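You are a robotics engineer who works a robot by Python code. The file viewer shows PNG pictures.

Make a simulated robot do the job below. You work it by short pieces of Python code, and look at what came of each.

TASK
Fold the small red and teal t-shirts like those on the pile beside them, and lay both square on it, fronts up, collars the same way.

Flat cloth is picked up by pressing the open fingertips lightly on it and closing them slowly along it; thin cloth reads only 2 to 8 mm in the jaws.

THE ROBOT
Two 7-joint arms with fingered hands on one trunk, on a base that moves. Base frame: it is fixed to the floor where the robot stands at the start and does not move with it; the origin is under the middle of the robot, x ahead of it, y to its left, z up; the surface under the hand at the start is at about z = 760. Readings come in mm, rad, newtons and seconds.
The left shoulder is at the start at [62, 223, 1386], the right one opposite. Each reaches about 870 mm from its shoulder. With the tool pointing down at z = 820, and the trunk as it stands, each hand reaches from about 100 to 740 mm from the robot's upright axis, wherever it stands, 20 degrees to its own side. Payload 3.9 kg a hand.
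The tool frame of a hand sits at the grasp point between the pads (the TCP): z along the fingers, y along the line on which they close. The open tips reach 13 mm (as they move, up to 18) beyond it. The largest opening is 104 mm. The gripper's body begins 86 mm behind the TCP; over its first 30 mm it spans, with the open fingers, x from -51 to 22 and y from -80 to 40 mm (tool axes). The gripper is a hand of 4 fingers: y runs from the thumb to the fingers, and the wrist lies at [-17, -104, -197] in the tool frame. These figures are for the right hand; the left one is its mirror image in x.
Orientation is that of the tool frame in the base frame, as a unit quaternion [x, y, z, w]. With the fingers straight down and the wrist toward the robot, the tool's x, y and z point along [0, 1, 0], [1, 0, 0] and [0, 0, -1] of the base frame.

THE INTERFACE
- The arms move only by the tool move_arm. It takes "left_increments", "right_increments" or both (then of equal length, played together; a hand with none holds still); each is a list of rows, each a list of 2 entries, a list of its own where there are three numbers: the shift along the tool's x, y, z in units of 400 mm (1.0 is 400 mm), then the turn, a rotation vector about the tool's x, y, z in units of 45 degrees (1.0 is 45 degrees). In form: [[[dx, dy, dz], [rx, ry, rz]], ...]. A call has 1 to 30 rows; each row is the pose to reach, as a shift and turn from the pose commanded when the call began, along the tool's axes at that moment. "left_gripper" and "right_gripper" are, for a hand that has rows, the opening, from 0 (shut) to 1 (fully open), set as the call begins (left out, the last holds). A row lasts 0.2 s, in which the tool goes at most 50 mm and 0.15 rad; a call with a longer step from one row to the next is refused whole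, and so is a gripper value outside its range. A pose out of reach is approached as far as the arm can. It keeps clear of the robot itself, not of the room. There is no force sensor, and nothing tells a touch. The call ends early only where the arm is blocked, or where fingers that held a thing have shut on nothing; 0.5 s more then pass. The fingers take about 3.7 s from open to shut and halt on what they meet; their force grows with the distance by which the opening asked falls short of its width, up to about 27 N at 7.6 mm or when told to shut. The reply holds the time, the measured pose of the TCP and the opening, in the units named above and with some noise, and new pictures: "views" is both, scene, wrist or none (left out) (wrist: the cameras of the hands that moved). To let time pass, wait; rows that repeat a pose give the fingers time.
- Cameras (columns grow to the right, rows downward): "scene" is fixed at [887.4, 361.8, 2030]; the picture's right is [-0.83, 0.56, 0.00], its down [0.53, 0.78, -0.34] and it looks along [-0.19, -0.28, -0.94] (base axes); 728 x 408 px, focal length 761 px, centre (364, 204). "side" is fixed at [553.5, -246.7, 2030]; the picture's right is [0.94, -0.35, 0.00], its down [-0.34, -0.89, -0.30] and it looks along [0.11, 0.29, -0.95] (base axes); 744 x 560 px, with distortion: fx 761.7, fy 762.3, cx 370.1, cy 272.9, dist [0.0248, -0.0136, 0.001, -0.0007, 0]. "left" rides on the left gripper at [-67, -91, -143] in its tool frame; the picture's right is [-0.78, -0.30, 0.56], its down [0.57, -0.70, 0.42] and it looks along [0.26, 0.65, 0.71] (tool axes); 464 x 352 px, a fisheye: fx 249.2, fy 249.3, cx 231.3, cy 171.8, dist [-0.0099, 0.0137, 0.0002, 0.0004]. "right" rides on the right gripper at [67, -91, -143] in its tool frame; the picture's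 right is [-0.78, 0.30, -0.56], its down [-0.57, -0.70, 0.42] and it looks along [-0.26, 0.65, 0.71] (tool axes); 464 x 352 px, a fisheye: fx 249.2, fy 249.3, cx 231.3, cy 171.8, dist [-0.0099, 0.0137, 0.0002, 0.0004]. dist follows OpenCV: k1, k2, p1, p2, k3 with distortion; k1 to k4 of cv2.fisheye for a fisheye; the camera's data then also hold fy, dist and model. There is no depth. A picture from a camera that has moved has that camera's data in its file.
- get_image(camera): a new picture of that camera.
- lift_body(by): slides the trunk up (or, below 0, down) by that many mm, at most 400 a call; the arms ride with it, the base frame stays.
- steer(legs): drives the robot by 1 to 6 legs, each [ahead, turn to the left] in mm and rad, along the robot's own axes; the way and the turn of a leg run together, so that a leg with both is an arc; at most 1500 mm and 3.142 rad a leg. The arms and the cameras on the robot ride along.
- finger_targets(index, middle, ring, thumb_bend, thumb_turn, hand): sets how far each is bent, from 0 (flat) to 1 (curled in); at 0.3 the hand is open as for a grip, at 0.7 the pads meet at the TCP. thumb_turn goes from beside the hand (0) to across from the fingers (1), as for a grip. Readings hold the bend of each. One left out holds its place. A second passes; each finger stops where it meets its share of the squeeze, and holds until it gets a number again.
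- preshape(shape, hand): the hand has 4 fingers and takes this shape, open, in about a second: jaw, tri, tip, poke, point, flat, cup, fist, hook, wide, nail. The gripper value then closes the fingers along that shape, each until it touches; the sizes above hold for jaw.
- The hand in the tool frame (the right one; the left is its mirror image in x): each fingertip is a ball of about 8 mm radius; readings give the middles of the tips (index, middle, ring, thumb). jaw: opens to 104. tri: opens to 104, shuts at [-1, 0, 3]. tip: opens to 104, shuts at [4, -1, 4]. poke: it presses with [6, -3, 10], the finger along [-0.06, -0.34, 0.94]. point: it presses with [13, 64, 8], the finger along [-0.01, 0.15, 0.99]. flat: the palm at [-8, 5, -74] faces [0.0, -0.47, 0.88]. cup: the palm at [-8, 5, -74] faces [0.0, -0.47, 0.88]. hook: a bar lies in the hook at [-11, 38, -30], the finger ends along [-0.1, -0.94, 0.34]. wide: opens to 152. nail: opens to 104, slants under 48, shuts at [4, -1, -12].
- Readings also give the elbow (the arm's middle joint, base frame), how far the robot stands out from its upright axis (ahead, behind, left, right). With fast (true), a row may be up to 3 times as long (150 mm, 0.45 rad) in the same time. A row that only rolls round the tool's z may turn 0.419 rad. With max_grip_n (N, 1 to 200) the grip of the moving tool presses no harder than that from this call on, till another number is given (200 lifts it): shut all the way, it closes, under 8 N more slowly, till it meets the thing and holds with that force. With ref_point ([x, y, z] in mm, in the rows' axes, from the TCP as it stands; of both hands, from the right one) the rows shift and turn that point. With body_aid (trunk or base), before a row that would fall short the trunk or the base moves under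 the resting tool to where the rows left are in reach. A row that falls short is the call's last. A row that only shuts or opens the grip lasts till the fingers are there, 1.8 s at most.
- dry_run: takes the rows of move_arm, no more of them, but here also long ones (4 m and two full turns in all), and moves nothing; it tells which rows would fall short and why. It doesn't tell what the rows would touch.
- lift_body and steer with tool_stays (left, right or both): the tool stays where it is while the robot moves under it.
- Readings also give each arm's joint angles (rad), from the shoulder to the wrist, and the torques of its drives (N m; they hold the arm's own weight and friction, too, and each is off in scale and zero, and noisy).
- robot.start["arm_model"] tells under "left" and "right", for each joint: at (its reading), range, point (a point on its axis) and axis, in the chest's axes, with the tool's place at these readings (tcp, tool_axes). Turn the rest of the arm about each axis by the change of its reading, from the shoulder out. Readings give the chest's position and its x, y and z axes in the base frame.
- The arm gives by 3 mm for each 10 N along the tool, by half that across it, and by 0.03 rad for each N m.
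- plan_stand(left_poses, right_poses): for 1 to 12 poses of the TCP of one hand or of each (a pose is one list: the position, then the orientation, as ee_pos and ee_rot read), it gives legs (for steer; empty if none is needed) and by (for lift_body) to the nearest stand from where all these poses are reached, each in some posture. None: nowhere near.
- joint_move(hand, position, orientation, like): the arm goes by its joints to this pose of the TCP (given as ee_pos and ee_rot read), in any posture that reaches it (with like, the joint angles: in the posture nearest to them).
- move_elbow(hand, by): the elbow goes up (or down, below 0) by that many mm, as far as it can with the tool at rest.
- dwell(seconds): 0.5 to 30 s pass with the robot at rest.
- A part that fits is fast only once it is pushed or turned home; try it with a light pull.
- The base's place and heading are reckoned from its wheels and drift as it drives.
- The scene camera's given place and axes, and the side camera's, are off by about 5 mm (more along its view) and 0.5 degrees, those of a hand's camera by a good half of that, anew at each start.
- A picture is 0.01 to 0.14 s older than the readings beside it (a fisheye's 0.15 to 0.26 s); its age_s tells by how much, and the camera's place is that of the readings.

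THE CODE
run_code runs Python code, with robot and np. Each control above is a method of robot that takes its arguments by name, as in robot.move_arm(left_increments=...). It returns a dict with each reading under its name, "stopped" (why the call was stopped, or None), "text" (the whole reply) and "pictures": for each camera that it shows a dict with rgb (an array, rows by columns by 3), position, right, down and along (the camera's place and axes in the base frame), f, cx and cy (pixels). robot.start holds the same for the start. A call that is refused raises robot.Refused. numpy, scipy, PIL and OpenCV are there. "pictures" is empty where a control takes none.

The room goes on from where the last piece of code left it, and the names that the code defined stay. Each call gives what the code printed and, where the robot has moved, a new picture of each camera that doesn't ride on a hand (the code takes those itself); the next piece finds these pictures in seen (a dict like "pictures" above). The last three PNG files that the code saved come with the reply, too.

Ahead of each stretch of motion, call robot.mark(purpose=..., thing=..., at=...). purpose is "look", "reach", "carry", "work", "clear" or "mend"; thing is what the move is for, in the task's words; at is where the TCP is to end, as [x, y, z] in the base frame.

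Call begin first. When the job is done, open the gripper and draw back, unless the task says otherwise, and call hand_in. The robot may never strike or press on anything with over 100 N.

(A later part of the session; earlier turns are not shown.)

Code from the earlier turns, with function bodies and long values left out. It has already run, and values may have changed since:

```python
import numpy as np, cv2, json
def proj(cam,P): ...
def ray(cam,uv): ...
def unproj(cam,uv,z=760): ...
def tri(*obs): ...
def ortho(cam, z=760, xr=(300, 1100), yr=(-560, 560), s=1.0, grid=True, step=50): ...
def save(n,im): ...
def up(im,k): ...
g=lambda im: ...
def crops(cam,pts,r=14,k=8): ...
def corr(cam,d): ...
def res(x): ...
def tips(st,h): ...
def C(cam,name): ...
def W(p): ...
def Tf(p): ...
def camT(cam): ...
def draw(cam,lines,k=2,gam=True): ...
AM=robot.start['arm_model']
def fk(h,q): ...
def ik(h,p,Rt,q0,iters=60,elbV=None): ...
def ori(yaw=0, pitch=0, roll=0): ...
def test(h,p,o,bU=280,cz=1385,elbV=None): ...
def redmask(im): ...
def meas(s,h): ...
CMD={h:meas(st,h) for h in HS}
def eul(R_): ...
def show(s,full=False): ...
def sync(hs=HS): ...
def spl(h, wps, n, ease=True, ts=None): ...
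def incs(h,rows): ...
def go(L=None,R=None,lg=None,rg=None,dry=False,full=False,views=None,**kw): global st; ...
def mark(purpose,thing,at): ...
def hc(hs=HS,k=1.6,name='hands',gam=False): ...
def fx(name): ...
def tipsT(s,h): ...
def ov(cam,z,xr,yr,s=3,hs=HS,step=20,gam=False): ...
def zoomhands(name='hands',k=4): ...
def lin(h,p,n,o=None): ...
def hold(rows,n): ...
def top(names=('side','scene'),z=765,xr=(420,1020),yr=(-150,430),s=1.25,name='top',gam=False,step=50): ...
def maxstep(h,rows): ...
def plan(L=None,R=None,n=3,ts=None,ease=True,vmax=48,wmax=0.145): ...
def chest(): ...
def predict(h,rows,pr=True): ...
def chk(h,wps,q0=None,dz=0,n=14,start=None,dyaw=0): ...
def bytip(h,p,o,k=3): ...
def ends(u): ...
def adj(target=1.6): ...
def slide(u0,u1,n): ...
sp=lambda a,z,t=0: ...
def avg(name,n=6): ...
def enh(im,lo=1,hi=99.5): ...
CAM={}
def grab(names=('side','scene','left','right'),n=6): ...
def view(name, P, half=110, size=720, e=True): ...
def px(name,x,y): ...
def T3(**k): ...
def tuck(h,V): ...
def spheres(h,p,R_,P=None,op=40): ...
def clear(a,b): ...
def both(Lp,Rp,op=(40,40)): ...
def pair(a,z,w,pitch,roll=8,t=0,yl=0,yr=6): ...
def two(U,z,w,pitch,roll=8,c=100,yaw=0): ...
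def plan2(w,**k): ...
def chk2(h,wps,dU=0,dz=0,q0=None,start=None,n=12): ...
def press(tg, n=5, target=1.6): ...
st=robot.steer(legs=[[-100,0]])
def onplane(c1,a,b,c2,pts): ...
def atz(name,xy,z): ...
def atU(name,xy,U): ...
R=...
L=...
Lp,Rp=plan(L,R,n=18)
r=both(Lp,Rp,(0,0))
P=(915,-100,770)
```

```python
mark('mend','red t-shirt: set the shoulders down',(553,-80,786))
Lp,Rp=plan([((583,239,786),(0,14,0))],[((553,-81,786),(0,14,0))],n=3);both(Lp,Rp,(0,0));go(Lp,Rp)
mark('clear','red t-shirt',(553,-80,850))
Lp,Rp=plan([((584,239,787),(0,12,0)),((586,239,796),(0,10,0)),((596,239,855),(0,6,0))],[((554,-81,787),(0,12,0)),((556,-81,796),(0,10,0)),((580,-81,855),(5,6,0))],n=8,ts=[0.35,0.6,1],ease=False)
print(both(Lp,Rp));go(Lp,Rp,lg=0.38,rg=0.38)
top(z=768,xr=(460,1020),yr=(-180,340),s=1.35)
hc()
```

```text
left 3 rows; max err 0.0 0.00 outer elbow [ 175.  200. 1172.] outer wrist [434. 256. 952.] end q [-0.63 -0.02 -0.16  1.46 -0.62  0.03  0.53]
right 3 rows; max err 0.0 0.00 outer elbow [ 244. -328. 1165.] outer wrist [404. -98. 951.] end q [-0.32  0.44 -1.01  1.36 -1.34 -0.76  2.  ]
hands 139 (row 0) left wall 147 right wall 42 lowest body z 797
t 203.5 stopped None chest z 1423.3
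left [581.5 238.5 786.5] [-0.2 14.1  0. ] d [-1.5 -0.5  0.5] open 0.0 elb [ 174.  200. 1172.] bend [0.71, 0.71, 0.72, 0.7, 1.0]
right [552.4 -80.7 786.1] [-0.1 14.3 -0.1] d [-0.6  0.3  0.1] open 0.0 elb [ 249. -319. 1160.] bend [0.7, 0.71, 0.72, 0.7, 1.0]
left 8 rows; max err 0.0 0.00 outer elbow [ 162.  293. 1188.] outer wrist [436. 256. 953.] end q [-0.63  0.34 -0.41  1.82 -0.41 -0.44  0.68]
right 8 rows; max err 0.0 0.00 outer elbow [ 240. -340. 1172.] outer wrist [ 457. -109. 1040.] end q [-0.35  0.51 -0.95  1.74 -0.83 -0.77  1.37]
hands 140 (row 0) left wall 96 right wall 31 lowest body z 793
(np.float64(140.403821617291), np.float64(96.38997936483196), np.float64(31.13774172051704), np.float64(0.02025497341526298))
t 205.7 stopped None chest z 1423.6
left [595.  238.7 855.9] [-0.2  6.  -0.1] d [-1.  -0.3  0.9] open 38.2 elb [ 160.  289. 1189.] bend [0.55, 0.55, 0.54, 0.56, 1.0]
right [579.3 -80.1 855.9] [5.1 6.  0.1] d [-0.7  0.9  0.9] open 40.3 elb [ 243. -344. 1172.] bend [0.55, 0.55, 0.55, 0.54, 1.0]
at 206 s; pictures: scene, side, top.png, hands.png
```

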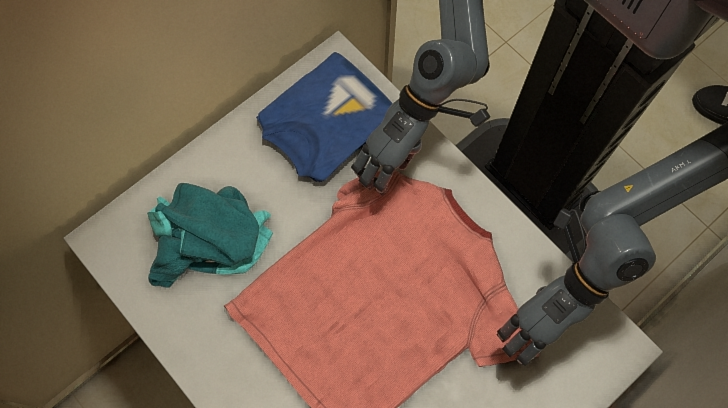

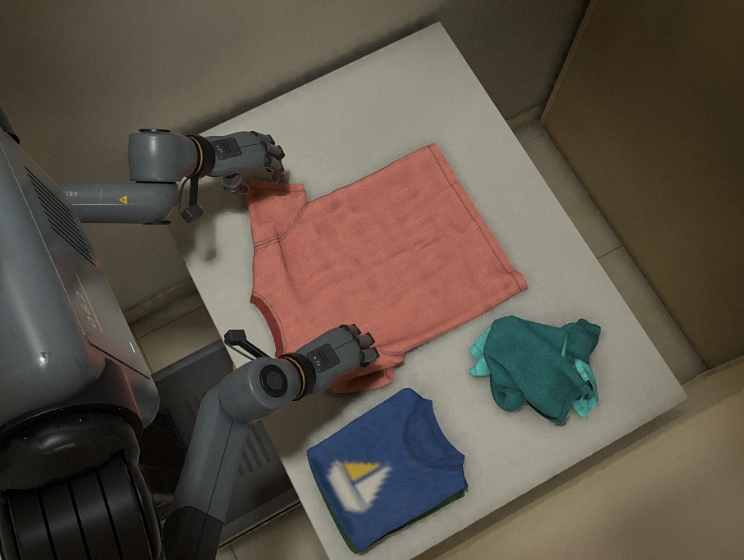

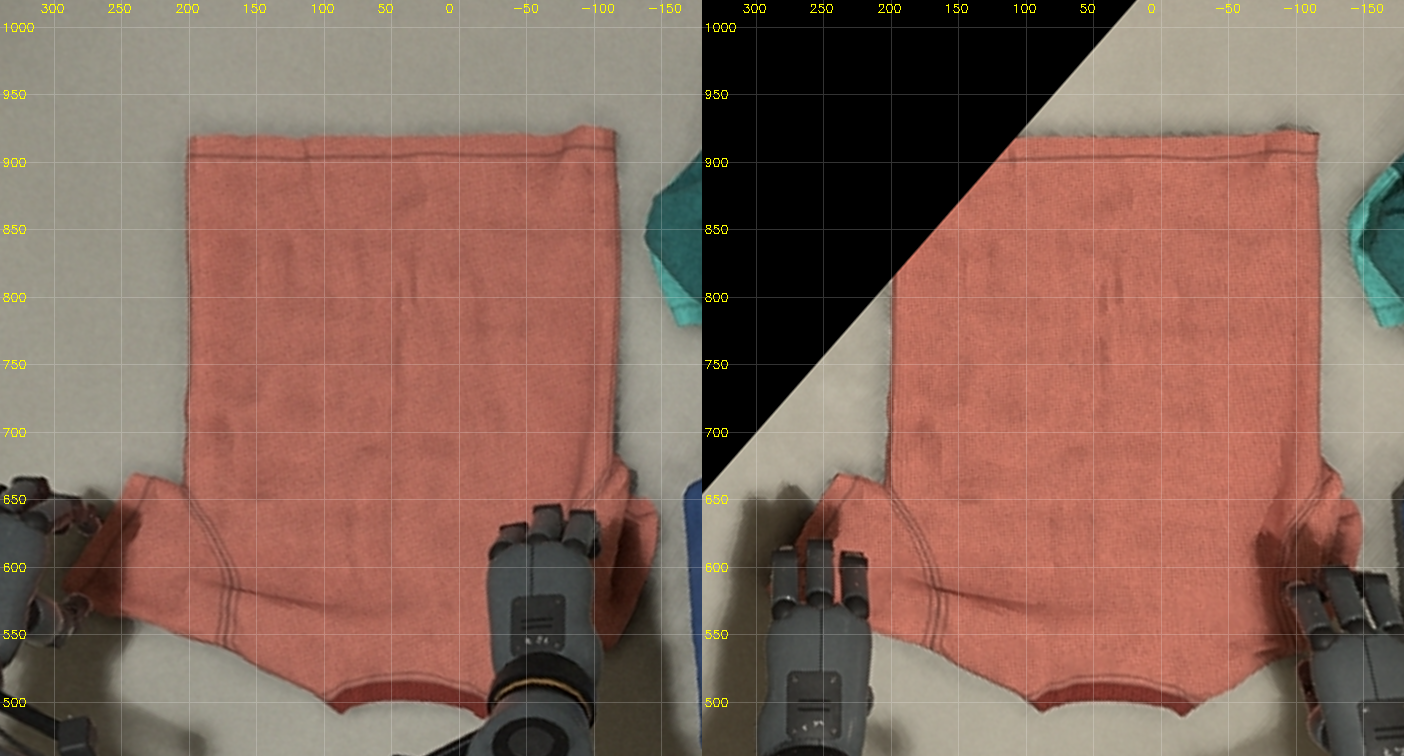

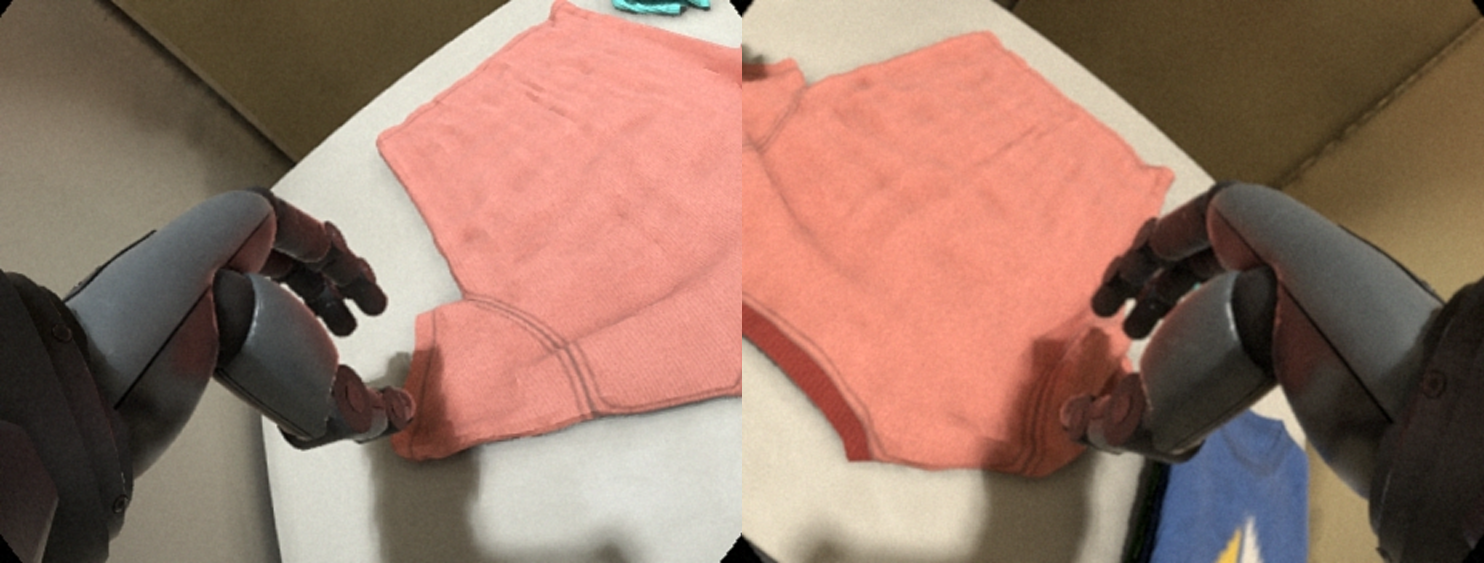

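```python
print(chest()[0])
for dz in (-140,-180):
    print(dz)
    chk2('left',[((750,215,850-0),(-40,0,0)),((893,175,773),(-75,0,0)),((893,130,820),(-78,-20,0)),((893,95,795),(-80,-42,0))],dz=dz,start=np.r_[595,239,856,0,6,0])
    chk2('right',[((600,80,850),(45,0,0)),((600,245,773),(75,0,0)),((600,130,880),(80,10,0)),((600,30,795),(85,22,0))],dz=dz,start=np.r_[579,-80,856,5,6,0])
```

```text
[ 257.159   -0.984 1423.6  ]
-140
left [750 215 850] (-40, 0, 0) err 0/0 q [ 0.12  0.99 -0.64  1.99  0.82 -0.78  0.04] elb [ 375.  454. 1114.] ext 454 wr [ 681.  295. 1047.]
left [893 175 773] (-75, 0, 0) err 0/0 q [ 0.83  0.45 -0.8   0.73  1.61 -1.   -1.31] elb [ 566.  298. 1125.] ext 450 wr [882. 280. 970.]
left [893 130 820] (-78, -20, 0) err 0/0 q [ 0.97  0.42 -1.05  0.92  1.32 -1.12 -0.83] elb [ 588.  278. 1149.] ext 302 wr [ 903.  164. 1040.]
left [893  95 795] (-80, -42, 0) err 25/25 q [ 1.2   0.01 -1.61  0.38  1.57 -1.15 -0.78] elb [ 594.  146. 1169.] ext 268 wr [ 897.   53. 1013.]
right [600  80 850] (45, 0, 0) err 0/0 q [ 0.12  0.42 -1.18  2.05 -0.06 -1.14  0.56] elb [ 381. -313. 1012.] ext -365 wr [ 538.   -6. 1047.]
right [600 245 773] (75, 0, 0) err 0/0 q [ 0.5   0.01 -1.36  1.38  0.36 -0.81  0.19] elb [ 473. -184. 1031.] ext -305 wr [589. 140. 970.]
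right [600 130 880] (80, 10, 0) err 0/0 q [ 0.45  0.54 -1.25  2.07  0.53 -0.82  0.07] elb [ 472. -337. 1054.] ext -337 wr [ 593.   -8. 1055.]
right [600  30 795] (85, 22, 0) err 0/0 q [ 0.6   0.9  -1.53  1.98  1.09 -0.11 -0.45] elb [ 488. -416. 1127.] ext -416 wr [ 602. -141.  938.]
-180
left [750 215 850] (-40, 0, 0) err 0/0 q [ 0.09  0.99 -0.53  2.08  0.85 -0.89  0.03] elb [ 370.  457. 1077.] ext 457 wr [ 681.  295. 1047.]
left [893 175 773] (-75, 0, 0) err 0/0 q [ 0.77  0.55 -0.74  0.97  1.52 -1.05 -1.15] elb [ 552.  329. 1083.] ext 453 wr [882. 280. 970.]
left [893 130 820] (-78, -20, 0) err 0/0 q [ 0.95  0.48 -0.96  1.07  1.26 -1.22 -0.76] elb [ 584.  297. 1113.] ext 328 wr [ 903.  164. 1040.]
left [893  95 795] (-80, -42, 0) err 7/7 q [ 1.26  0.01 -1.57  0.35  1.57 -1.21 -0.8 ] elb [ 600.  139. 1146.] ext 288 wr [ 913.   47. 1011.]
right [600  80 850] (45, 0, 0) err 0/0 q [ 0.13  0.39 -1.15  2.15 -0.03 -1.26  0.52] elb [ 383. -307.  970.] ext -365 wr [ 538.   -6. 1047.]
right [600 245 773] (75, 0, 0) err 0/0 q [ 0.48  0.02 -1.31  1.5   0.36 -0.93  0.17] elb [ 472. -189.  989.] ext -299 wr [589. 140. 970.]
right [600 130 880] (80, 10, 0) err 0/0 q [ 0.4   0.51 -1.15  2.16  0.56 -0.96  0.02] elb [ 464. -330. 1006.] ext -330 wr [ 593.   -8. 1055.]
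right [600  30 795] (85, 22, 0) err 0/0 q [ 0.38  0.92 -1.23  2.11  1.15 -0.36 -0.58] elb [ 443. -428. 1068.] ext -428 wr [ 602. -141.  938.]
at 206 s; pictures: none, as the robot has not moved
```

```python
def sim(h,wps,q0=None,start=None,dU=0,dz=0,n=8):
    c,A=chest();c=c+[dU,0,dz];q=np.array(st[h+'_joint angles'] if q0 is None else q0)
    pr=np.r_[CMD[h][0]+[dU,0,dz],eul(CMD[h][1])] if start is None else np.array(start,float)
    sg=1 if h=='left' else -1;E=[];mx=0;qs=[]
    q,e,er,P=ik(h,A.T@(pr[:3]-c),A.T@ori(*pr[3:]),q)
    for p,o in wps:
        nx=np.r_[p,(list(o)+[0,0,0])[:3]];ev=[]
        for u in np.linspace(0,1,n+1)[1:]:
            v=pr+(nx-pr)*u;q,e,er,P=ik(h,A.T@(v[:3]-c),A.T@ori(*v[3:]),q,iters=25);mx=max(mx,e+300*er);ev.append(sg*(P[3]@A.T+c)[1])
        pr=nx;E.append(round(max(ev)));qs.append(q.round(2))
    return E,round(mx),qs
import itertools
for dz in (-150,-190):
  print('dz',dz)
  for U,yw,pt in [(800,0,0),(800,-10,-15),(850,-20,-10),(860,0,0),(750,-30,-25)]:
    print('L',U,yw,pt,sim('left',[((U,205,855),(yw,pt,0)),((893,175,790),(-72,0,0)),((893,130,820),(-75,-18,0)),((893,97,795),(-76,-38,0))],dz=dz,start=np.r_[595,239,856,0,6,0])[:2])
  for V,yw,pt in [(80,45,0),(80,45,-20),(150,20,0),(150,20,-15),(200,10,0)]:
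    for ye,pe in [(85,22),(80,8),(75,0)]:
      print('R',V,yw,pt,ye,pe,sim('right',[((600,V,855),(yw,pt,0)),((600,245,773),(75,0,0)),((600,130,880),(77,pe/2,0)),((600,30,795),(ye,pe,0))],dz=dz,start=np.r_[579,-80,856,5,6,0])[:2])
```

```text
dz -150
L 800 0 0 ([353, 373, 318, 273], 16)
L 800 -10 -15 ([376, 360, 311, 266], 23)
L 850 -20 -10 ([389, 363, 314, 269], 23)
L 860 0 0 ([354, 359, 316, 271], 16)
L 750 -30 -25 ([410, 385, 312, 267], 23)
R 80 45 0 85 22 ([365, 300, 336, 420], 0)
R 80 45 0 80 8 ([365, 300, 317, 400], 0)
R 80 45 0 75 0 ([365, 300, 305, 381], 0)
R 80 45 -20 85 22 ([361, 243, 326, 420], 0)
R 80 45 -20 80 8 ([361, 243, 306, 392], 0)
R 80 45 -20 75 0 ([361, 243, 294, 371], 0)
R 150 20 0 85 22 ([349, 204, 328, 420], 0)
R 150 20 0 80 8 ([349, 204, 308, 393], 0)
R 150 20 0 75 0 ([349, 204, 296, 373], 0)
R 150 20 -15 85 22 ([346, 182, 321, 418], 0)
R 150 20 -15 80 8 ([346, 182, 301, 387], 0)
R 150 20 -15 75 0 ([346, 182, 288, 366], 0)
R 200 10 0 85 22 ([340, 180, 321, 419], 0)
R 200 10 0 80 8 ([340, 180, 301, 388], 0)
R 200 10 0 75 0 ([340, 180, 289, 366], 0)
dz -190
L 800 0 0 ([367, 380, 335, 289], 0)
L 800 -10 -15 ([386, 368, 328, 283], 0)
L 850 -20 -10 ([397, 371, 331, 285], 0)
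L 860 0 0 ([368, 367, 333, 288], 0)
L 750 -30 -25 ([416, 392, 329, 284], 0)
R 80 45 0 85 22 ([363, 292, 327, 430], 0)
R 80 45 0 80 8 ([363, 292, 307, 399], 0)
R 80 45 0 75 0 ([363, 292, 294, 379], 0)
R 80 45 -20 85 22 ([358, 233, 316, 422], 0)
R 80 45 -20 80 8 ([358, 233, 295, 388], 0)
R 80 45 -20 75 0 ([358, 233, 282, 367], 0)
R 150 20 0 85 22 ([347, 200, 316, 422], 0)
R 150 20 0 80 8 ([347, 200, 295, 388], 0)
R 150 20 0 75 0 ([347, 200, 282, 367], 0)
R 150 20 -15 85 22 ([344, 181, 308, 416], 0)
R 150 20 -15 80 8 ([344, 181, 287, 380], 0)
R 150 20 -15 75 0 ([344, 181, 274, 359], 0)
R 200 10 0 85 22 ([338, 179, 308, 416], 0)
R 200 10 0 80 8 ([338, 179, 287, 380], 0)
R 200 10 0 75 0 ([338, 179, 274, 359], 0)
at 206 s; pictures: none, as the robot has not moved
```

```python
def tuckq(h,pose,q0,V,dz=0,dU=0):
    c,A=chest();c=c+[dU,0,dz]
    q,e,er,P=ik(h,A.T@(np.array(pose[:3])-c),A.T@ori(*pose[3:]),q0,iters=60)
    E0=P[3]@A.T+c
    q,e,er,P=ik(h,A.T@(np.array(pose[:3])-c),A.T@ori(*pose[3:]),q,elbV=V,iters=300)
    return q,E0.round(),(P[3]@A.T+c).round()
dz=-170
sL=np.r_[595,239,856,0,6,0];sR=np.r_[579,-80,856,5,6,0]
for V in (300,260,220):
    q,E0,E=tuckq('left',sL,st['left_joint angles'],V,dz);print('L',E0,E,q.round(2))
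    print(sim('left',[((850,205,855),(-5,0,0)),((893,175,790),(-72,0,0)),((893,130,820),(-75,-18,0)),((893,97,795),(-76,-38,0))],q0=q,dz=dz,start=sL))
for V in (-300,-260,-220):
    q,E0,E=tuckq('right',sR,st['right_joint angles'],V,dz);print('R',E0,E,q.round(2))
    print(sim('right',[((600,170,855),(20,-10,0)),((600,245,773),(75,0,0)),((600,130,880),(77,5,0)),((600,30,795),(80,10,0))],q0=q,dz=dz,start=sR))
print(AM['right']['range'])
```

```text
L [ 138.  352. 1064.] [ 126.  297. 1047.] [-0.78  0.38 -0.36  2.44 -0.17 -0.88  0.39]
([314, 339, 310, 267], 11, [array([ 0.2 ,  0.32, -0.33,  1.74,  0.17, -1.19,  0.35]), array([ 0.67,  0.44, -0.48,  1.03,  1.24, -1.16, -1.09]), array([ 0.82,  0.36, -0.68,  1.04,  1.01, -1.3 , -0.81]), array([ 1.23,  0.18, -1.55,  0.62,  1.55, -1.15, -0.65])])
L [ 138.  352. 1064.] [ 124.  257. 1039.] [-0.79  0.24 -0.34  2.45 -0.15 -0.9   0.23]
([275, 315, 296, 255], 11, [array([ 0.19,  0.2 , -0.24,  1.72,  0.1 , -1.21,  0.24]), array([ 0.65,  0.38, -0.36,  1.02,  1.14, -1.21, -1.12]), array([ 0.79,  0.3 , -0.57,  1.02,  0.91, -1.35, -0.85]), array([ 1.23,  0.17, -1.55,  0.61,  1.55, -1.15, -0.65])])
L [ 138.  352. 1064.] [ 126.  217. 1034.] [-0.81  0.1  -0.32  2.45 -0.12 -0.92  0.08]
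([239, 293, 282, 241], 11, [array([ 0.18,  0.08, -0.16,  1.71,  0.03, -1.23,  0.13]), array([ 0.63,  0.31, -0.26,  1.01,  1.04, -1.26, -1.15]), array([ 0.77,  0.24, -0.46,  1.  ,  0.81, -1.39, -0.89]), array([ 1.23,  0.18, -1.55,  0.63,  1.55, -1.15, -0.64])])
R [ 232. -368. 1020.] [ 173. -302. 1018.] [-0.59  0.39 -0.87  2.32 -0.67 -1.06  0.77]
([283, 151, 245, 333], 0, [array([-0.11, -0.28, -1.07,  1.66, -0.51, -1.47,  0.62]), array([ 0.2 , -0.15, -1.09,  1.43,  0.2 , -1.01, -0.16]), array([ 0.07,  0.16, -0.95,  2.09,  0.37, -1.28, -0.28]), array([-0.09,  0.46, -0.79,  2.09,  0.7 , -0.99, -0.63])])
R [ 232. -368. 1020.] [ 149. -262. 1024.] [-0.69  0.26 -0.83  2.32 -0.69 -0.99  0.63]
([245, 130, 208, 288], 0, [array([-0.23, -0.37, -1.04,  1.64, -0.62, -1.41,  0.52]), array([ 0.1 , -0.23, -1.01,  1.41,  0.13, -1.03, -0.29]), array([-0.05,  0.03, -0.89,  2.07,  0.29, -1.35, -0.43]), array([-0.2 ,  0.29, -0.68,  2.08,  0.65, -1.12, -0.78])])
R [ 232. -368. 1020.] [ 132. -223. 1034.] [-0.78  0.14 -0.8   2.31 -0.7  -0.93  0.5 ]
([207, 129, 206, 286], 1, [array([-0.23, -0.37, -1.03,  1.64, -0.62, -1.41,  0.51]), array([ 0.09, -0.24, -1.  ,  1.41,  0.13, -1.03, -0.3 ]), array([-0.05,  0.02, -0.89,  2.06,  0.29, -1.35, -0.44]), array([-0.2 ,  0.28, -0.68,  2.08,  0.65, -1.13, -0.79])])
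[[-1.15192, 2.96706], [-0.40143, 2.56563], [-2.56563, 2.56563], [0.03491, 2.51327], [-2.86234, 2.86234], [-2.00713, 2.00713], [-3.00197, 3.00197]]
at 206 s; pictures: none, as the robot has not moved
```

```python
D=170
def upz(w): return [((p[0],p[1],p[2]+D),o) for p,o in w]
for U,yw,pt,z in [(800,0,0,800),(780,-10,0,780),(850,-15,0,800)]:
    print('L',U,yw,pt,sim('left',upz([((U,205,z),(yw,pt,0)),((893,175,790),(-72,0,0)),((893,130,820),(-75,-18,0)),((893,97,795),(-76,-36,0))]))[:2])
for V,yw,pt,z in [(150,10,-15,780),(200,10,-10,800),(220,0,-20,800),(220,20,-20,800),(100,20,-30,760)]:
    for ye,pe in [(80,10),(75,0)]:
        print('R',V,yw,pt,ye,pe,sim('right',upz([((600,V,z),(yw,pt,0)),((600,245,773),(75,0,0)),((600,130,880),(77,pe/2,0)),((600,30,795),(ye,pe,0))]))[:2])
for V in (-310,-280):
    q,E0,E=tuckq('right',sR,st['right_joint angles'],V,0);print(E0,E)
    print(sim('right',upz([((600,120,780),(30,-10,0)),((600,245,773),(75,0,0)),((600,130,880),(77,5,0)),((600,30,795),(80,10,0))]),q0=q)[:2])
```

```text
L 800 0 0 ([323, 370, 328, 282], 0)
L 780 -10 0 ([357, 391, 336, 289], 0)
L 850 -15 0 ([366, 379, 334, 288], 0)
R 150 10 -15 80 10 ([327, 178, 294, 386], 0)
R 150 10 -15 75 0 ([327, 178, 278, 359], 0)
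R 200 10 -10 80 10 ([324, 172, 285, 377], 0)
R 200 10 -10 75 0 ([324, 172, 270, 350], 0)
R 220 0 -20 80 10 ([318, 181, 302, 394], 5)
R 220 0 -20 75 0 ([318, 181, 287, 368], 5)
R 220 20 -20 80 10 ([325, 173, 286, 378], 0)
R 220 20 -20 75 0 ([325, 173, 271, 351], 0)
R 100 20 -30 80 10 ([334, 186, 303, 395], 0)
R 100 20 -30 75 0 ([334, 186, 288, 369], 0)
[ 243. -343. 1172.] [ 213. -312. 1171.]
([308, 204, 287, 379], 0)
[ 243. -343. 1172.] [ 191. -282. 1172.]
([280, 186, 266, 356], 0)
at 206 s; pictures: none, as the robot has not moved
```

```python
L=[((760,220,940),(0,3,0)),((850,200,970),(-15,0,0)),((892,175,975),(-74,0,0))]
R=[((590,20,920),(8,-3,0)),((600,160,965),(22,-14,0)),((600,243,975),(75,0,0))]
Lp,Rp=plan(L,R,n=12,ts=[0.25,0.5,1]);r=both(Lp,Rp);print(r)
go(Lp,Rp,dry=True)
```

```text
left 20 rows; max err 0.0 0.00 outer elbow [ 481.  359. 1216.] outer wrist [ 879.  280. 1172.] end q [ 0.71  0.54 -0.62  1.08  1.39 -1.12 -1.07]
right 20 rows; max err 0.0 0.00 outer elbow [ 245. -341. 1171.] outer wrist [ 460. -103. 1045.] end q [ 0.34 -0.05 -1.18  1.55  0.29 -1.05  0.01]
hands 43 (row 9) left wall 30 right wall 29 lowest body z 873
(np.float64(42.87534276285888), np.float64(30.273128024955213), np.float64(29.17643102890696), np.float64(0.022413607993480057))
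every row is in reach
left fingertips at the last pose, as now bent (base frame): [[864.0, 258.0, 972.0], [883.0, 265.0, 972.0], [902.0, 273.0, 975.0], [851.0, 312.0, 973.0]]
right fingertips at the last pose, as now bent (base frame): [[558.0, 345.0, 972.0], [578.0, 343.0, 972.0], [599.0, 341.0, 976.0], [560.0, 289.0, 972.0]]
at 206 s; pictures: scene, side
```

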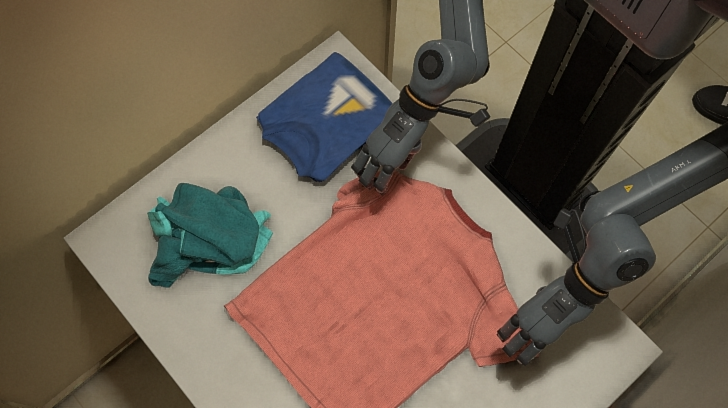

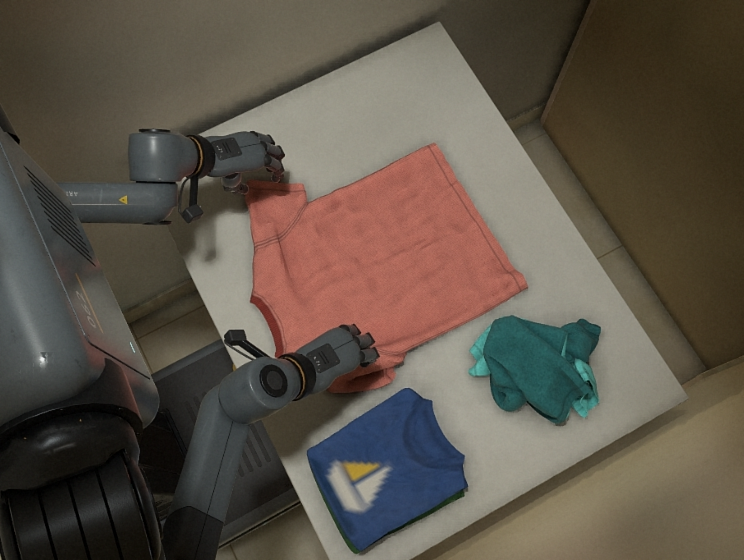

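```python
mark('reach','red t-shirt left side',(892,175,805))
go(Lp,Rp,lg=0.3,rg=0.3)
st=robot.lift_body(by=-170);sync();show(st,True)
grab(n=3)
save('a',np.hstack([enh(ov(CAM['left'],767,(820,980),(100,260),s=4.4)),enh(ov(CAM['right'],767,(520,680),(160,320),s=4.4))]))
```

```text
t 210.1 stopped None chest z 1423.4
left [890.9 174.1 976.4] [-74.1   0.3   0.2] d [-1.1 -0.9  1.4] open 31.0 elb [ 536.  332. 1247.] bend [0.59, 0.58, 0.57, 0.58, 1.0]
right [600.2 242.8 976. ] [74.8 -0.1 -0.1] d [ 0.2 -0.2  1. ] open 29.6 elb [ 502. -200. 1185.] bend [0.58, 0.58, 0.58, 0.58, 1.0]
t 212.7 stopped None chest z 1253.9
left [890.9 174.5 806.3] [-73.9   0.2   0.2] d [0. 0. 0.] open 31.0 elb [ 538.  332. 1079.] bend [0.59, 0.58, 0.57, 0.58, 1.0]
   tips [[-9.1, 22.8, 3.8], [11.2, 22.6, 4.1], [31.5, 23.3, 0.8], [0.6, -24.1, 3.2]] tq [17.73, 4.99, 5.96, 5.14, -0.17, 0.41, -0.01] q [0.695, 0.534, -0.592, 1.096, 1.363, -1.136, -1.066]
right [599.8 242.8 806.3] [74.7 -0.1 -0. ] d [0. 0. 0.] open 29.6 elb [ 503. -200. 1017.] bend [0.58, 0.58, 0.58, 0.58, 1.0]
   tips [[9.0, 23.4, 3.8], [-10.8, 22.9, 4.6], [-32.5, 24.4, 0.1], [0.2, -23.9, 2.7]] tq [7.73, -7.69, 7.73, 7.12, -1.03, 1.05, -0.06] q [0.604, 0.087, -1.37, 1.587, 0.412, -0.949, 0.298]
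at 213 s; pictures: scene, side, a.png
```

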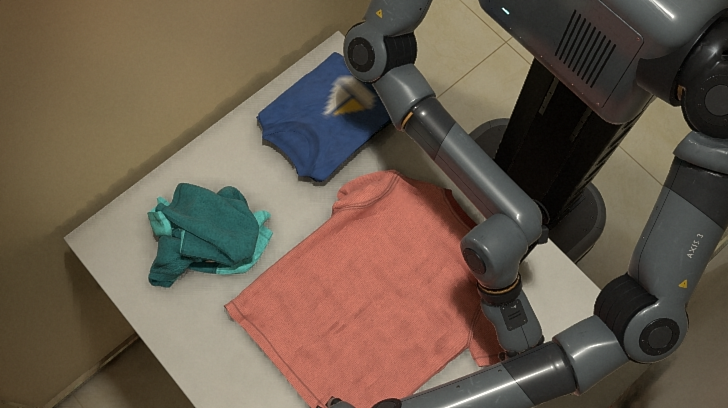

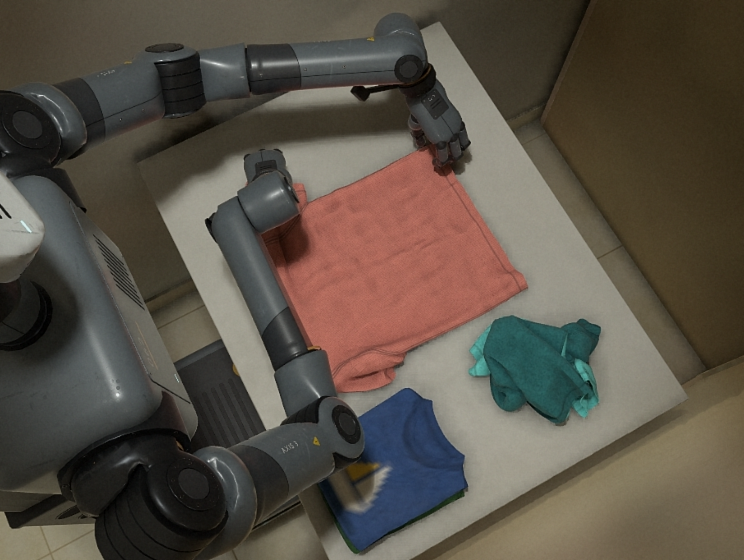

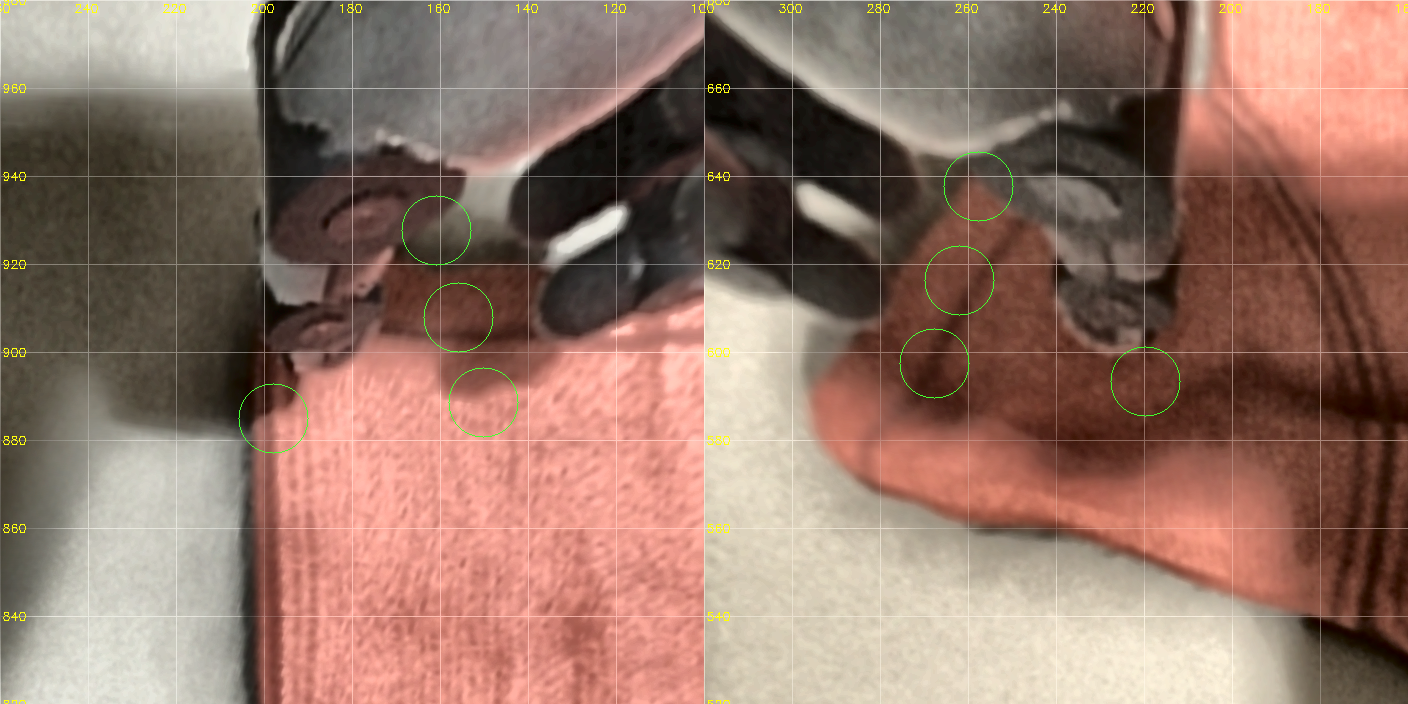

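```python
oL=(-76,1.5,0);oR=(75,1,0)
mark('reach','red t-shirt left side',(889,174,772.5))
zz=press({'left':((889,174,772),oL),'right':((596,253,772),oR)},n=4);print(zz,tipsT(st,'left').round(),tipsT(st,'right').round())
grab(('left','right'),n=2)
save('a',np.hstack([view('left',CMD['left'][0],70),view('right',CMD['right'][0],70)]))
```

```text
t 214.0 stopped None chest z 1254.0
left [889.5 173.4 772. ] [-76.    1.1  -0.1] d [ 0.5 -0.6  0. ] open 31.0 elb [ 547.  312. 1078.] bend [0.59, 0.58, 0.57, 0.58, 1.0]
right [596.  253.9 774.5] [75.2  1.  -0. ] d [-0.   0.9  2.5] open 30.2 elb [ 493. -189. 1012.] bend [0.58, 0.58, 0.58, 0.58, 1.0]
{'left': np.float64(770.4), 'right': np.float64(772.9)} [[886. 149. 769.]
 [906. 154. 768.]
 [926. 158. 772.]
 [884. 197. 768.]] [[593. 279. 771.]
 [612. 273. 770.]
 [634. 269. 775.]
 [591. 229. 772.]]
at 214 s; pictures: scene, side, a.png
```

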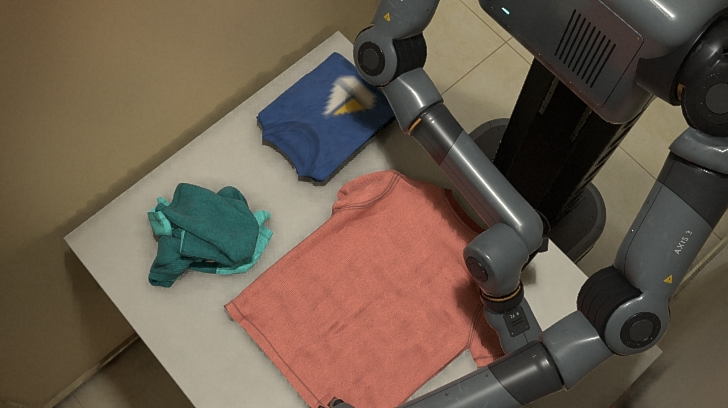

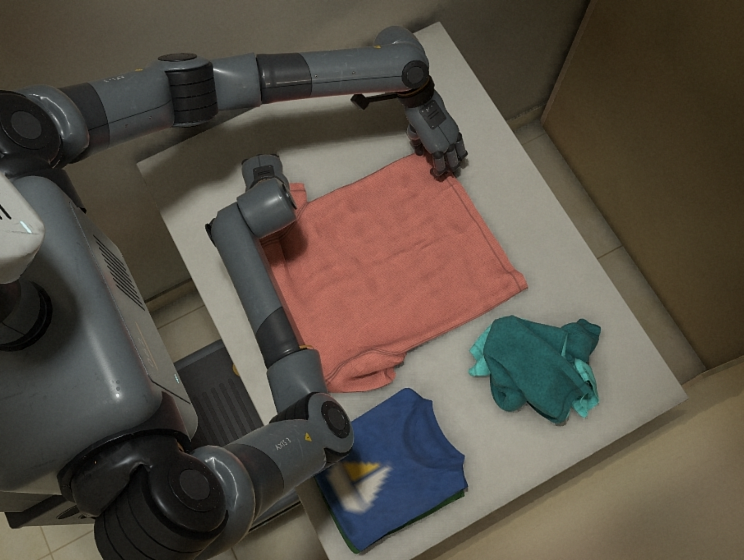

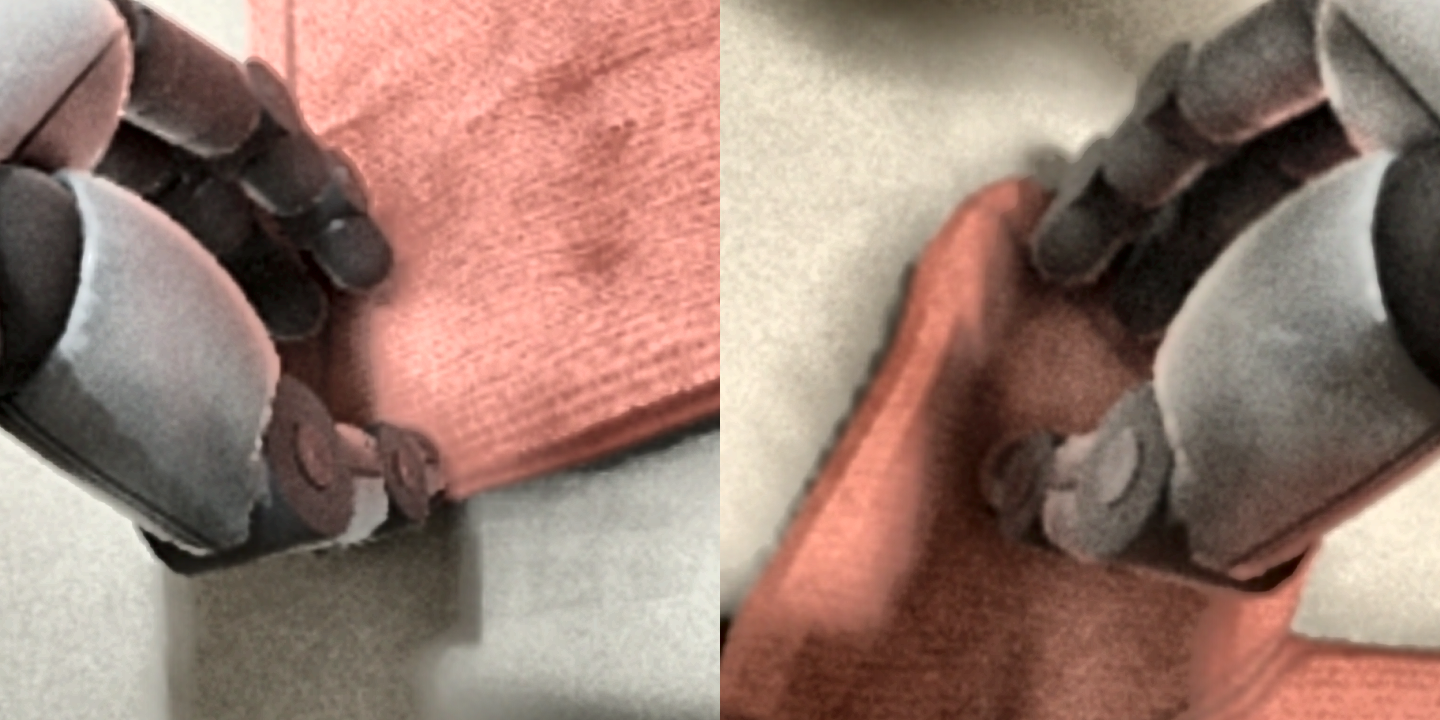

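```python
def closepinch(mv,zz,n=5):
    rows={}
    for h,d in mv.items():
        y=CMD[h][1][:,1]*[1,1,0];y/=np.linalg.norm(y)
        p0=CMD[h][0].copy();p0[2]=zz[h]
        rows[h]=hold([(p0+y*d*(i+0.0)/(n-1),CMD[h][1]) for i in range(n)],2)
    return go(rows.get('left'),rows.get('right'),lg=0 if 'left' in mv else None,rg=0 if 'right' in mv else None,full=True)
mark('work','red t-shirt: pinch left side',(891,163,771))
closepinch({'left':11,'right':-11},zz)
grab(('left','right'),n=2)
save('a',np.hstack([view('left',CMD['left'][0],70),view('right',CMD['right'][0],70)]))
L=[((891,152,792),(-77,-7,0)),((890,124,803),(-78,-20,0)),((889,97,795),(-79,-35,0))]
R=[((595,208,832),(76,0,0)),((596,118,860),(78,2,0)),((598,18,797),(82,6,0))]
Lp,Rp=plan(L,R,n=12,ts=[0.3,0.62,1]);r=both(Lp,Rp,(0,0));print(r)
```

```text
t 215.9 stopped None chest z 1253.9
left [891.4 163.2 771.1] [-76.    1.1  -0.1] d [-0.3 -0.2  0.7] open 0.0 elb [ 549.  306. 1078.] bend [0.69, 0.71, 0.72, 0.7, 1.0]
   tips [[-7.4, 3.7, 4.4], [10.8, 1.8, 4.1], [28.7, 0.3, 1.2], [0.1, -9.6, 4.7]] tq [16.88, 5.03, 4.63, 4.8, -0.11, 0.28, 0.0] q [0.738, 0.442, -0.597, 0.899, 1.398, -1.105, -1.22]
right [592.4 244.2 774.5] [75.4  1.3 -0. ] d [-0.7  1.8  1.6] open 0.0 elb [ 490. -200. 1009.] bend [0.7, 0.71, 0.72, 0.7, 1.0]
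   tips [[7.0, 2.6, 4.6], [-11.9, 4.1, 4.0], [-28.4, 1.1, -0.5], [-0.9, -9.8, 3.0]] tq [6.22, -4.8, 5.91, 5.68, -0.71, 0.39, -0.09] q [0.56, 0.079, -1.405, 1.511, 0.37, -0.846, 0.284]
left 12 rows; max err 0.0 0.00 outer elbow [ 551.  307. 1082.] outer wrist [882. 271. 968.] end q [ 1.07  0.11 -1.01  0.57  1.04 -1.27 -0.79]
right 12 rows; max err 0.0 0.00 outer elbow [ 453. -415. 1070.] outer wrist [ 597. -108.  982.] end q [ 0.42  0.86 -1.28  2.13  0.7  -0.64 -0.11]
hands 71 (row 3) left wall 82 right wall -46 lowest body z 790
(np.float64(71.12483828503625), np.float64(81.63332557958785), np.float64(-45.87162603842603), np.float64(0.02411035004118689))
at 216 s; pictures: scene, side, a.png
```

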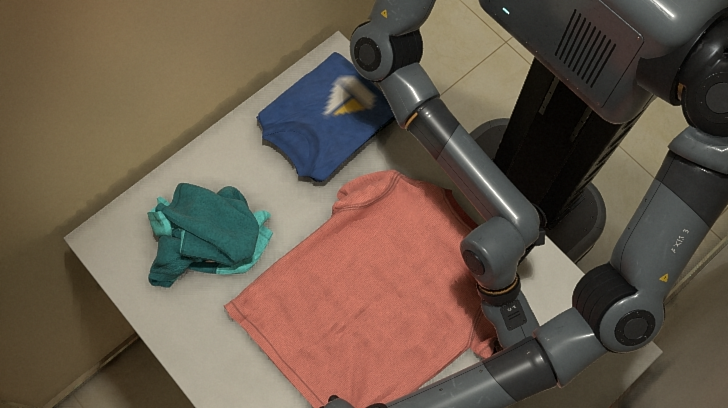

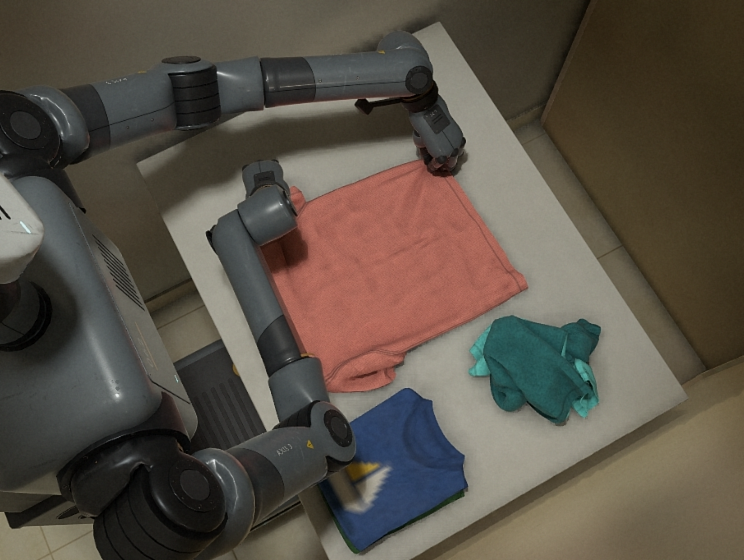

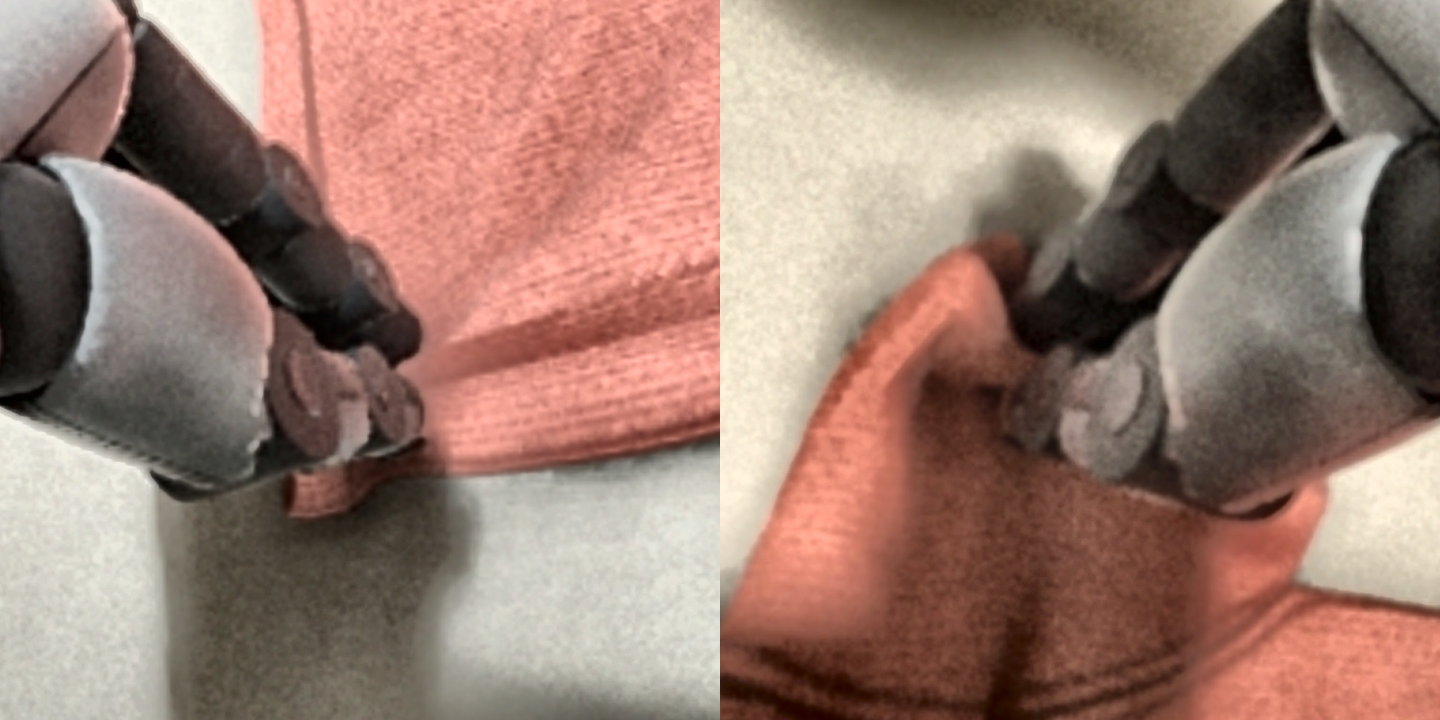

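```python
def swivel(h,pose,q0,dz=0):
    # walk the null space both ways; list (elbow pos, q)
    c,A=chest();c=c+[0,0,dz];p=A.T@(np.array(pose[0])-c);Rt=A.T@pose[1];res=[]
    lo,hi=np.array(AM[h]['range']).T
    for sg in (-1,1):
        q=np.array(q0,float);nprev=None;out=[]
        for i in range(40):
            q,e,er,P=ik(h,p,Rt,q,iters=20)
            if e>1: break
            out.append((P[3]@A.T+c,q.copy()))
            x,R_,P,Ax=fk(h,q);J=np.vstack([np.cross(Ax,x-P).T/300,Ax.T]);nv=np.linalg.svd(J)[2][-1]
            if nprev is None: nv=nv*np.sign(nv[2])*sg
            elif nv@nprev<0: nv=-nv
            nprev=nv;q=q+0.06*nv
            if (q<lo+0.03).any() or (q>hi-0.03).any(): break
        res=out[::-1] if sg<0 else res+out[1:]
    return res
sw=swivel('right',CMD['right'],st['right_joint angles'])
for E,q in sw[::3]:
    print(E.round(),q.round(2),sim('right',R,q0=q)[:2])
```

```text
[ 613. -109. 1215.] [ 1.55 -0.04 -2.26  1.43 -0.   -0.31  1.99] ([133, 233, 368], 0)
[ 614. -118. 1205.] [ 1.5  -0.01 -2.22  1.44  0.08 -0.33  1.85] ([143, 244, 372], 0)
[ 615. -129. 1194.] [ 1.45  0.01 -2.18  1.46  0.15 -0.36  1.7 ] ([155, 255, 376], 0)
[ 615. -139. 1182.] [ 1.4   0.04 -2.13  1.48  0.22 -0.39  1.56] ([167, 266, 380], 0)
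[ 613. -150. 1168.] [ 1.34  0.07 -2.08  1.49  0.28 -0.43  1.42] ([179, 277, 384], 0)
[ 609. -161. 1152.] [ 1.27  0.09 -2.02  1.5   0.33 -0.47  1.28] ([192, 289, 388], 0)
[ 603. -172. 1135.] [ 1.2   0.11 -1.95  1.51  0.37 -0.51  1.14] ([206, 301, 393], 0)
[ 595. -182. 1117.] [ 1.12  0.13 -1.88  1.52  0.4  -0.56  1.01] ([218, 312, 398], 0)
[ 584. -191. 1098.] [ 1.03  0.14 -1.81  1.52  0.42 -0.61  0.88] ([229, 323, 403], 0)
[ 570. -198. 1078.] [ 0.94  0.14 -1.73  1.52  0.43 -0.66  0.76] ([237, 332, 408], 0)
[ 553. -203. 1059.] [ 0.85  0.14 -1.65  1.52  0.43 -0.71  0.64] ([242, 338, 413], 0)
[ 534. -205. 1041.] [ 0.75  0.13 -1.57  1.52  0.41 -0.76  0.52] ([245, 340, 417], 0)
[ 513. -204. 1024.] [ 0.65  0.11 -1.48  1.51  0.4  -0.8   0.4 ] ([243, 338, 418], 0)
[ 490. -201. 1009.] [ 0.56  0.08 -1.4   1.51  0.37 -0.85  0.29] ([238, 331, 415], 0)
[ 466. -195.  996.] [ 0.46  0.04 -1.33  1.5   0.34 -0.89  0.18] ([229, 319, 406], 0)
[ 441. -185.  987.] [ 0.37 -0.01 -1.25  1.49  0.3  -0.93  0.07] ([216, 301, 390], 0)
[ 416. -173.  980.] [ 0.27 -0.06 -1.18  1.47  0.25 -0.96 -0.04] ([200, 278, 366], 0)
[ 392. -159.  977.] [ 0.18 -0.12 -1.1   1.46  0.2  -0.99 -0.15] ([182, 252, 335], 0)
[ 369. -142.  978.] [ 0.1  -0.19 -1.04  1.44  0.14 -1.01 -0.26] ([161, 222, 299], 0)
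[ 348. -124.  982.] [ 0.01 -0.27 -0.97  1.43  0.08 -1.03 -0.37] ([138, 191, 260], 0)
[ 329. -104.  989.] [-0.07 -0.34 -0.91  1.41  0.02 -1.04 -0.47] ([115, 158, 220], 0)
at 216 s; pictures: none, as the robot has not moved
```

```python
mark('work','red t-shirt: fold the left side over',(598,18,797))
st=robot.move_elbow(hand='right',by=-34);show(st,True)
Lp,Rp=plan(L,R,n=12,ts=[0.3,0.62,1]);r=both(Lp,Rp,(0,0));print(r)
if r[0]>10 and r[1]>10 and r[2]>12 and r[3]<2:
    go(Lp,Rp,full=True)
    top(z=772,xr=(460,980),yr=(-180,300),s=1.45)
    hc()
```

```text
t 216.8 stopped None chest z 1253.6
left [891.2 163.4 771. ] [-76.    1.1  -0.1] d [-0.5  0.1  0.6] open 0.0 elb [ 549.  306. 1078.] bend [0.68, 0.71, 0.72, 0.7, 1.0]
   tips [[-7.4, 3.7, 4.4], [10.8, 1.8, 4.1], [28.7, 0.3, 1.2], [0.1, -9.6, 4.7]] tq [17.04, 4.48, 4.45, 4.65, -0.18, 0.23, -0.03] q [0.738, 0.442, -0.597, 0.901, 1.398, -1.107, -1.218]
right [592.6 244.5 775.3] [75.4  1.4 -0.1] d [-0.6  2.1  2.4] open 0.0 elb [ 417. -174.  980.] bend [0.7, 0.71, 0.72, 0.7, 1.0]
   tips [[7.0, 2.6, 4.6], [-11.9, 4.1, 4.0], [-29.3, -0.3, 0.0], [-1.8, -8.9, 2.7]] tq [4.76, -8.31, 3.26, 6.11, -0.67, 0.09, -0.11] q [0.279, -0.059, -1.18, 1.482, 0.257, -0.958, -0.045]
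left 12 rows; max err 0.0 0.00 outer elbow [ 551.  308. 1082.] outer wrist [882. 271. 968.] end q [ 1.07  0.11 -1.01  0.58  1.04 -1.27 -0.79]
right 12 rows; max err 0.0 0.00 outer elbow [ 359. -365. 1001.] outer wrist [ 597. -108.  982.] end q [ 0.03  0.59 -0.89  2.12  0.72 -0.97 -0.5 ]
hands 71 (row 3) left wall 81 right wall 4 lowest body z 790
(np.float64(71.04630413900313), np.float64(80.98002261309301), np.float64(4.487889673168411), np.float64(0.023600023050456703))
at 217 s; pictures: scene, side
```

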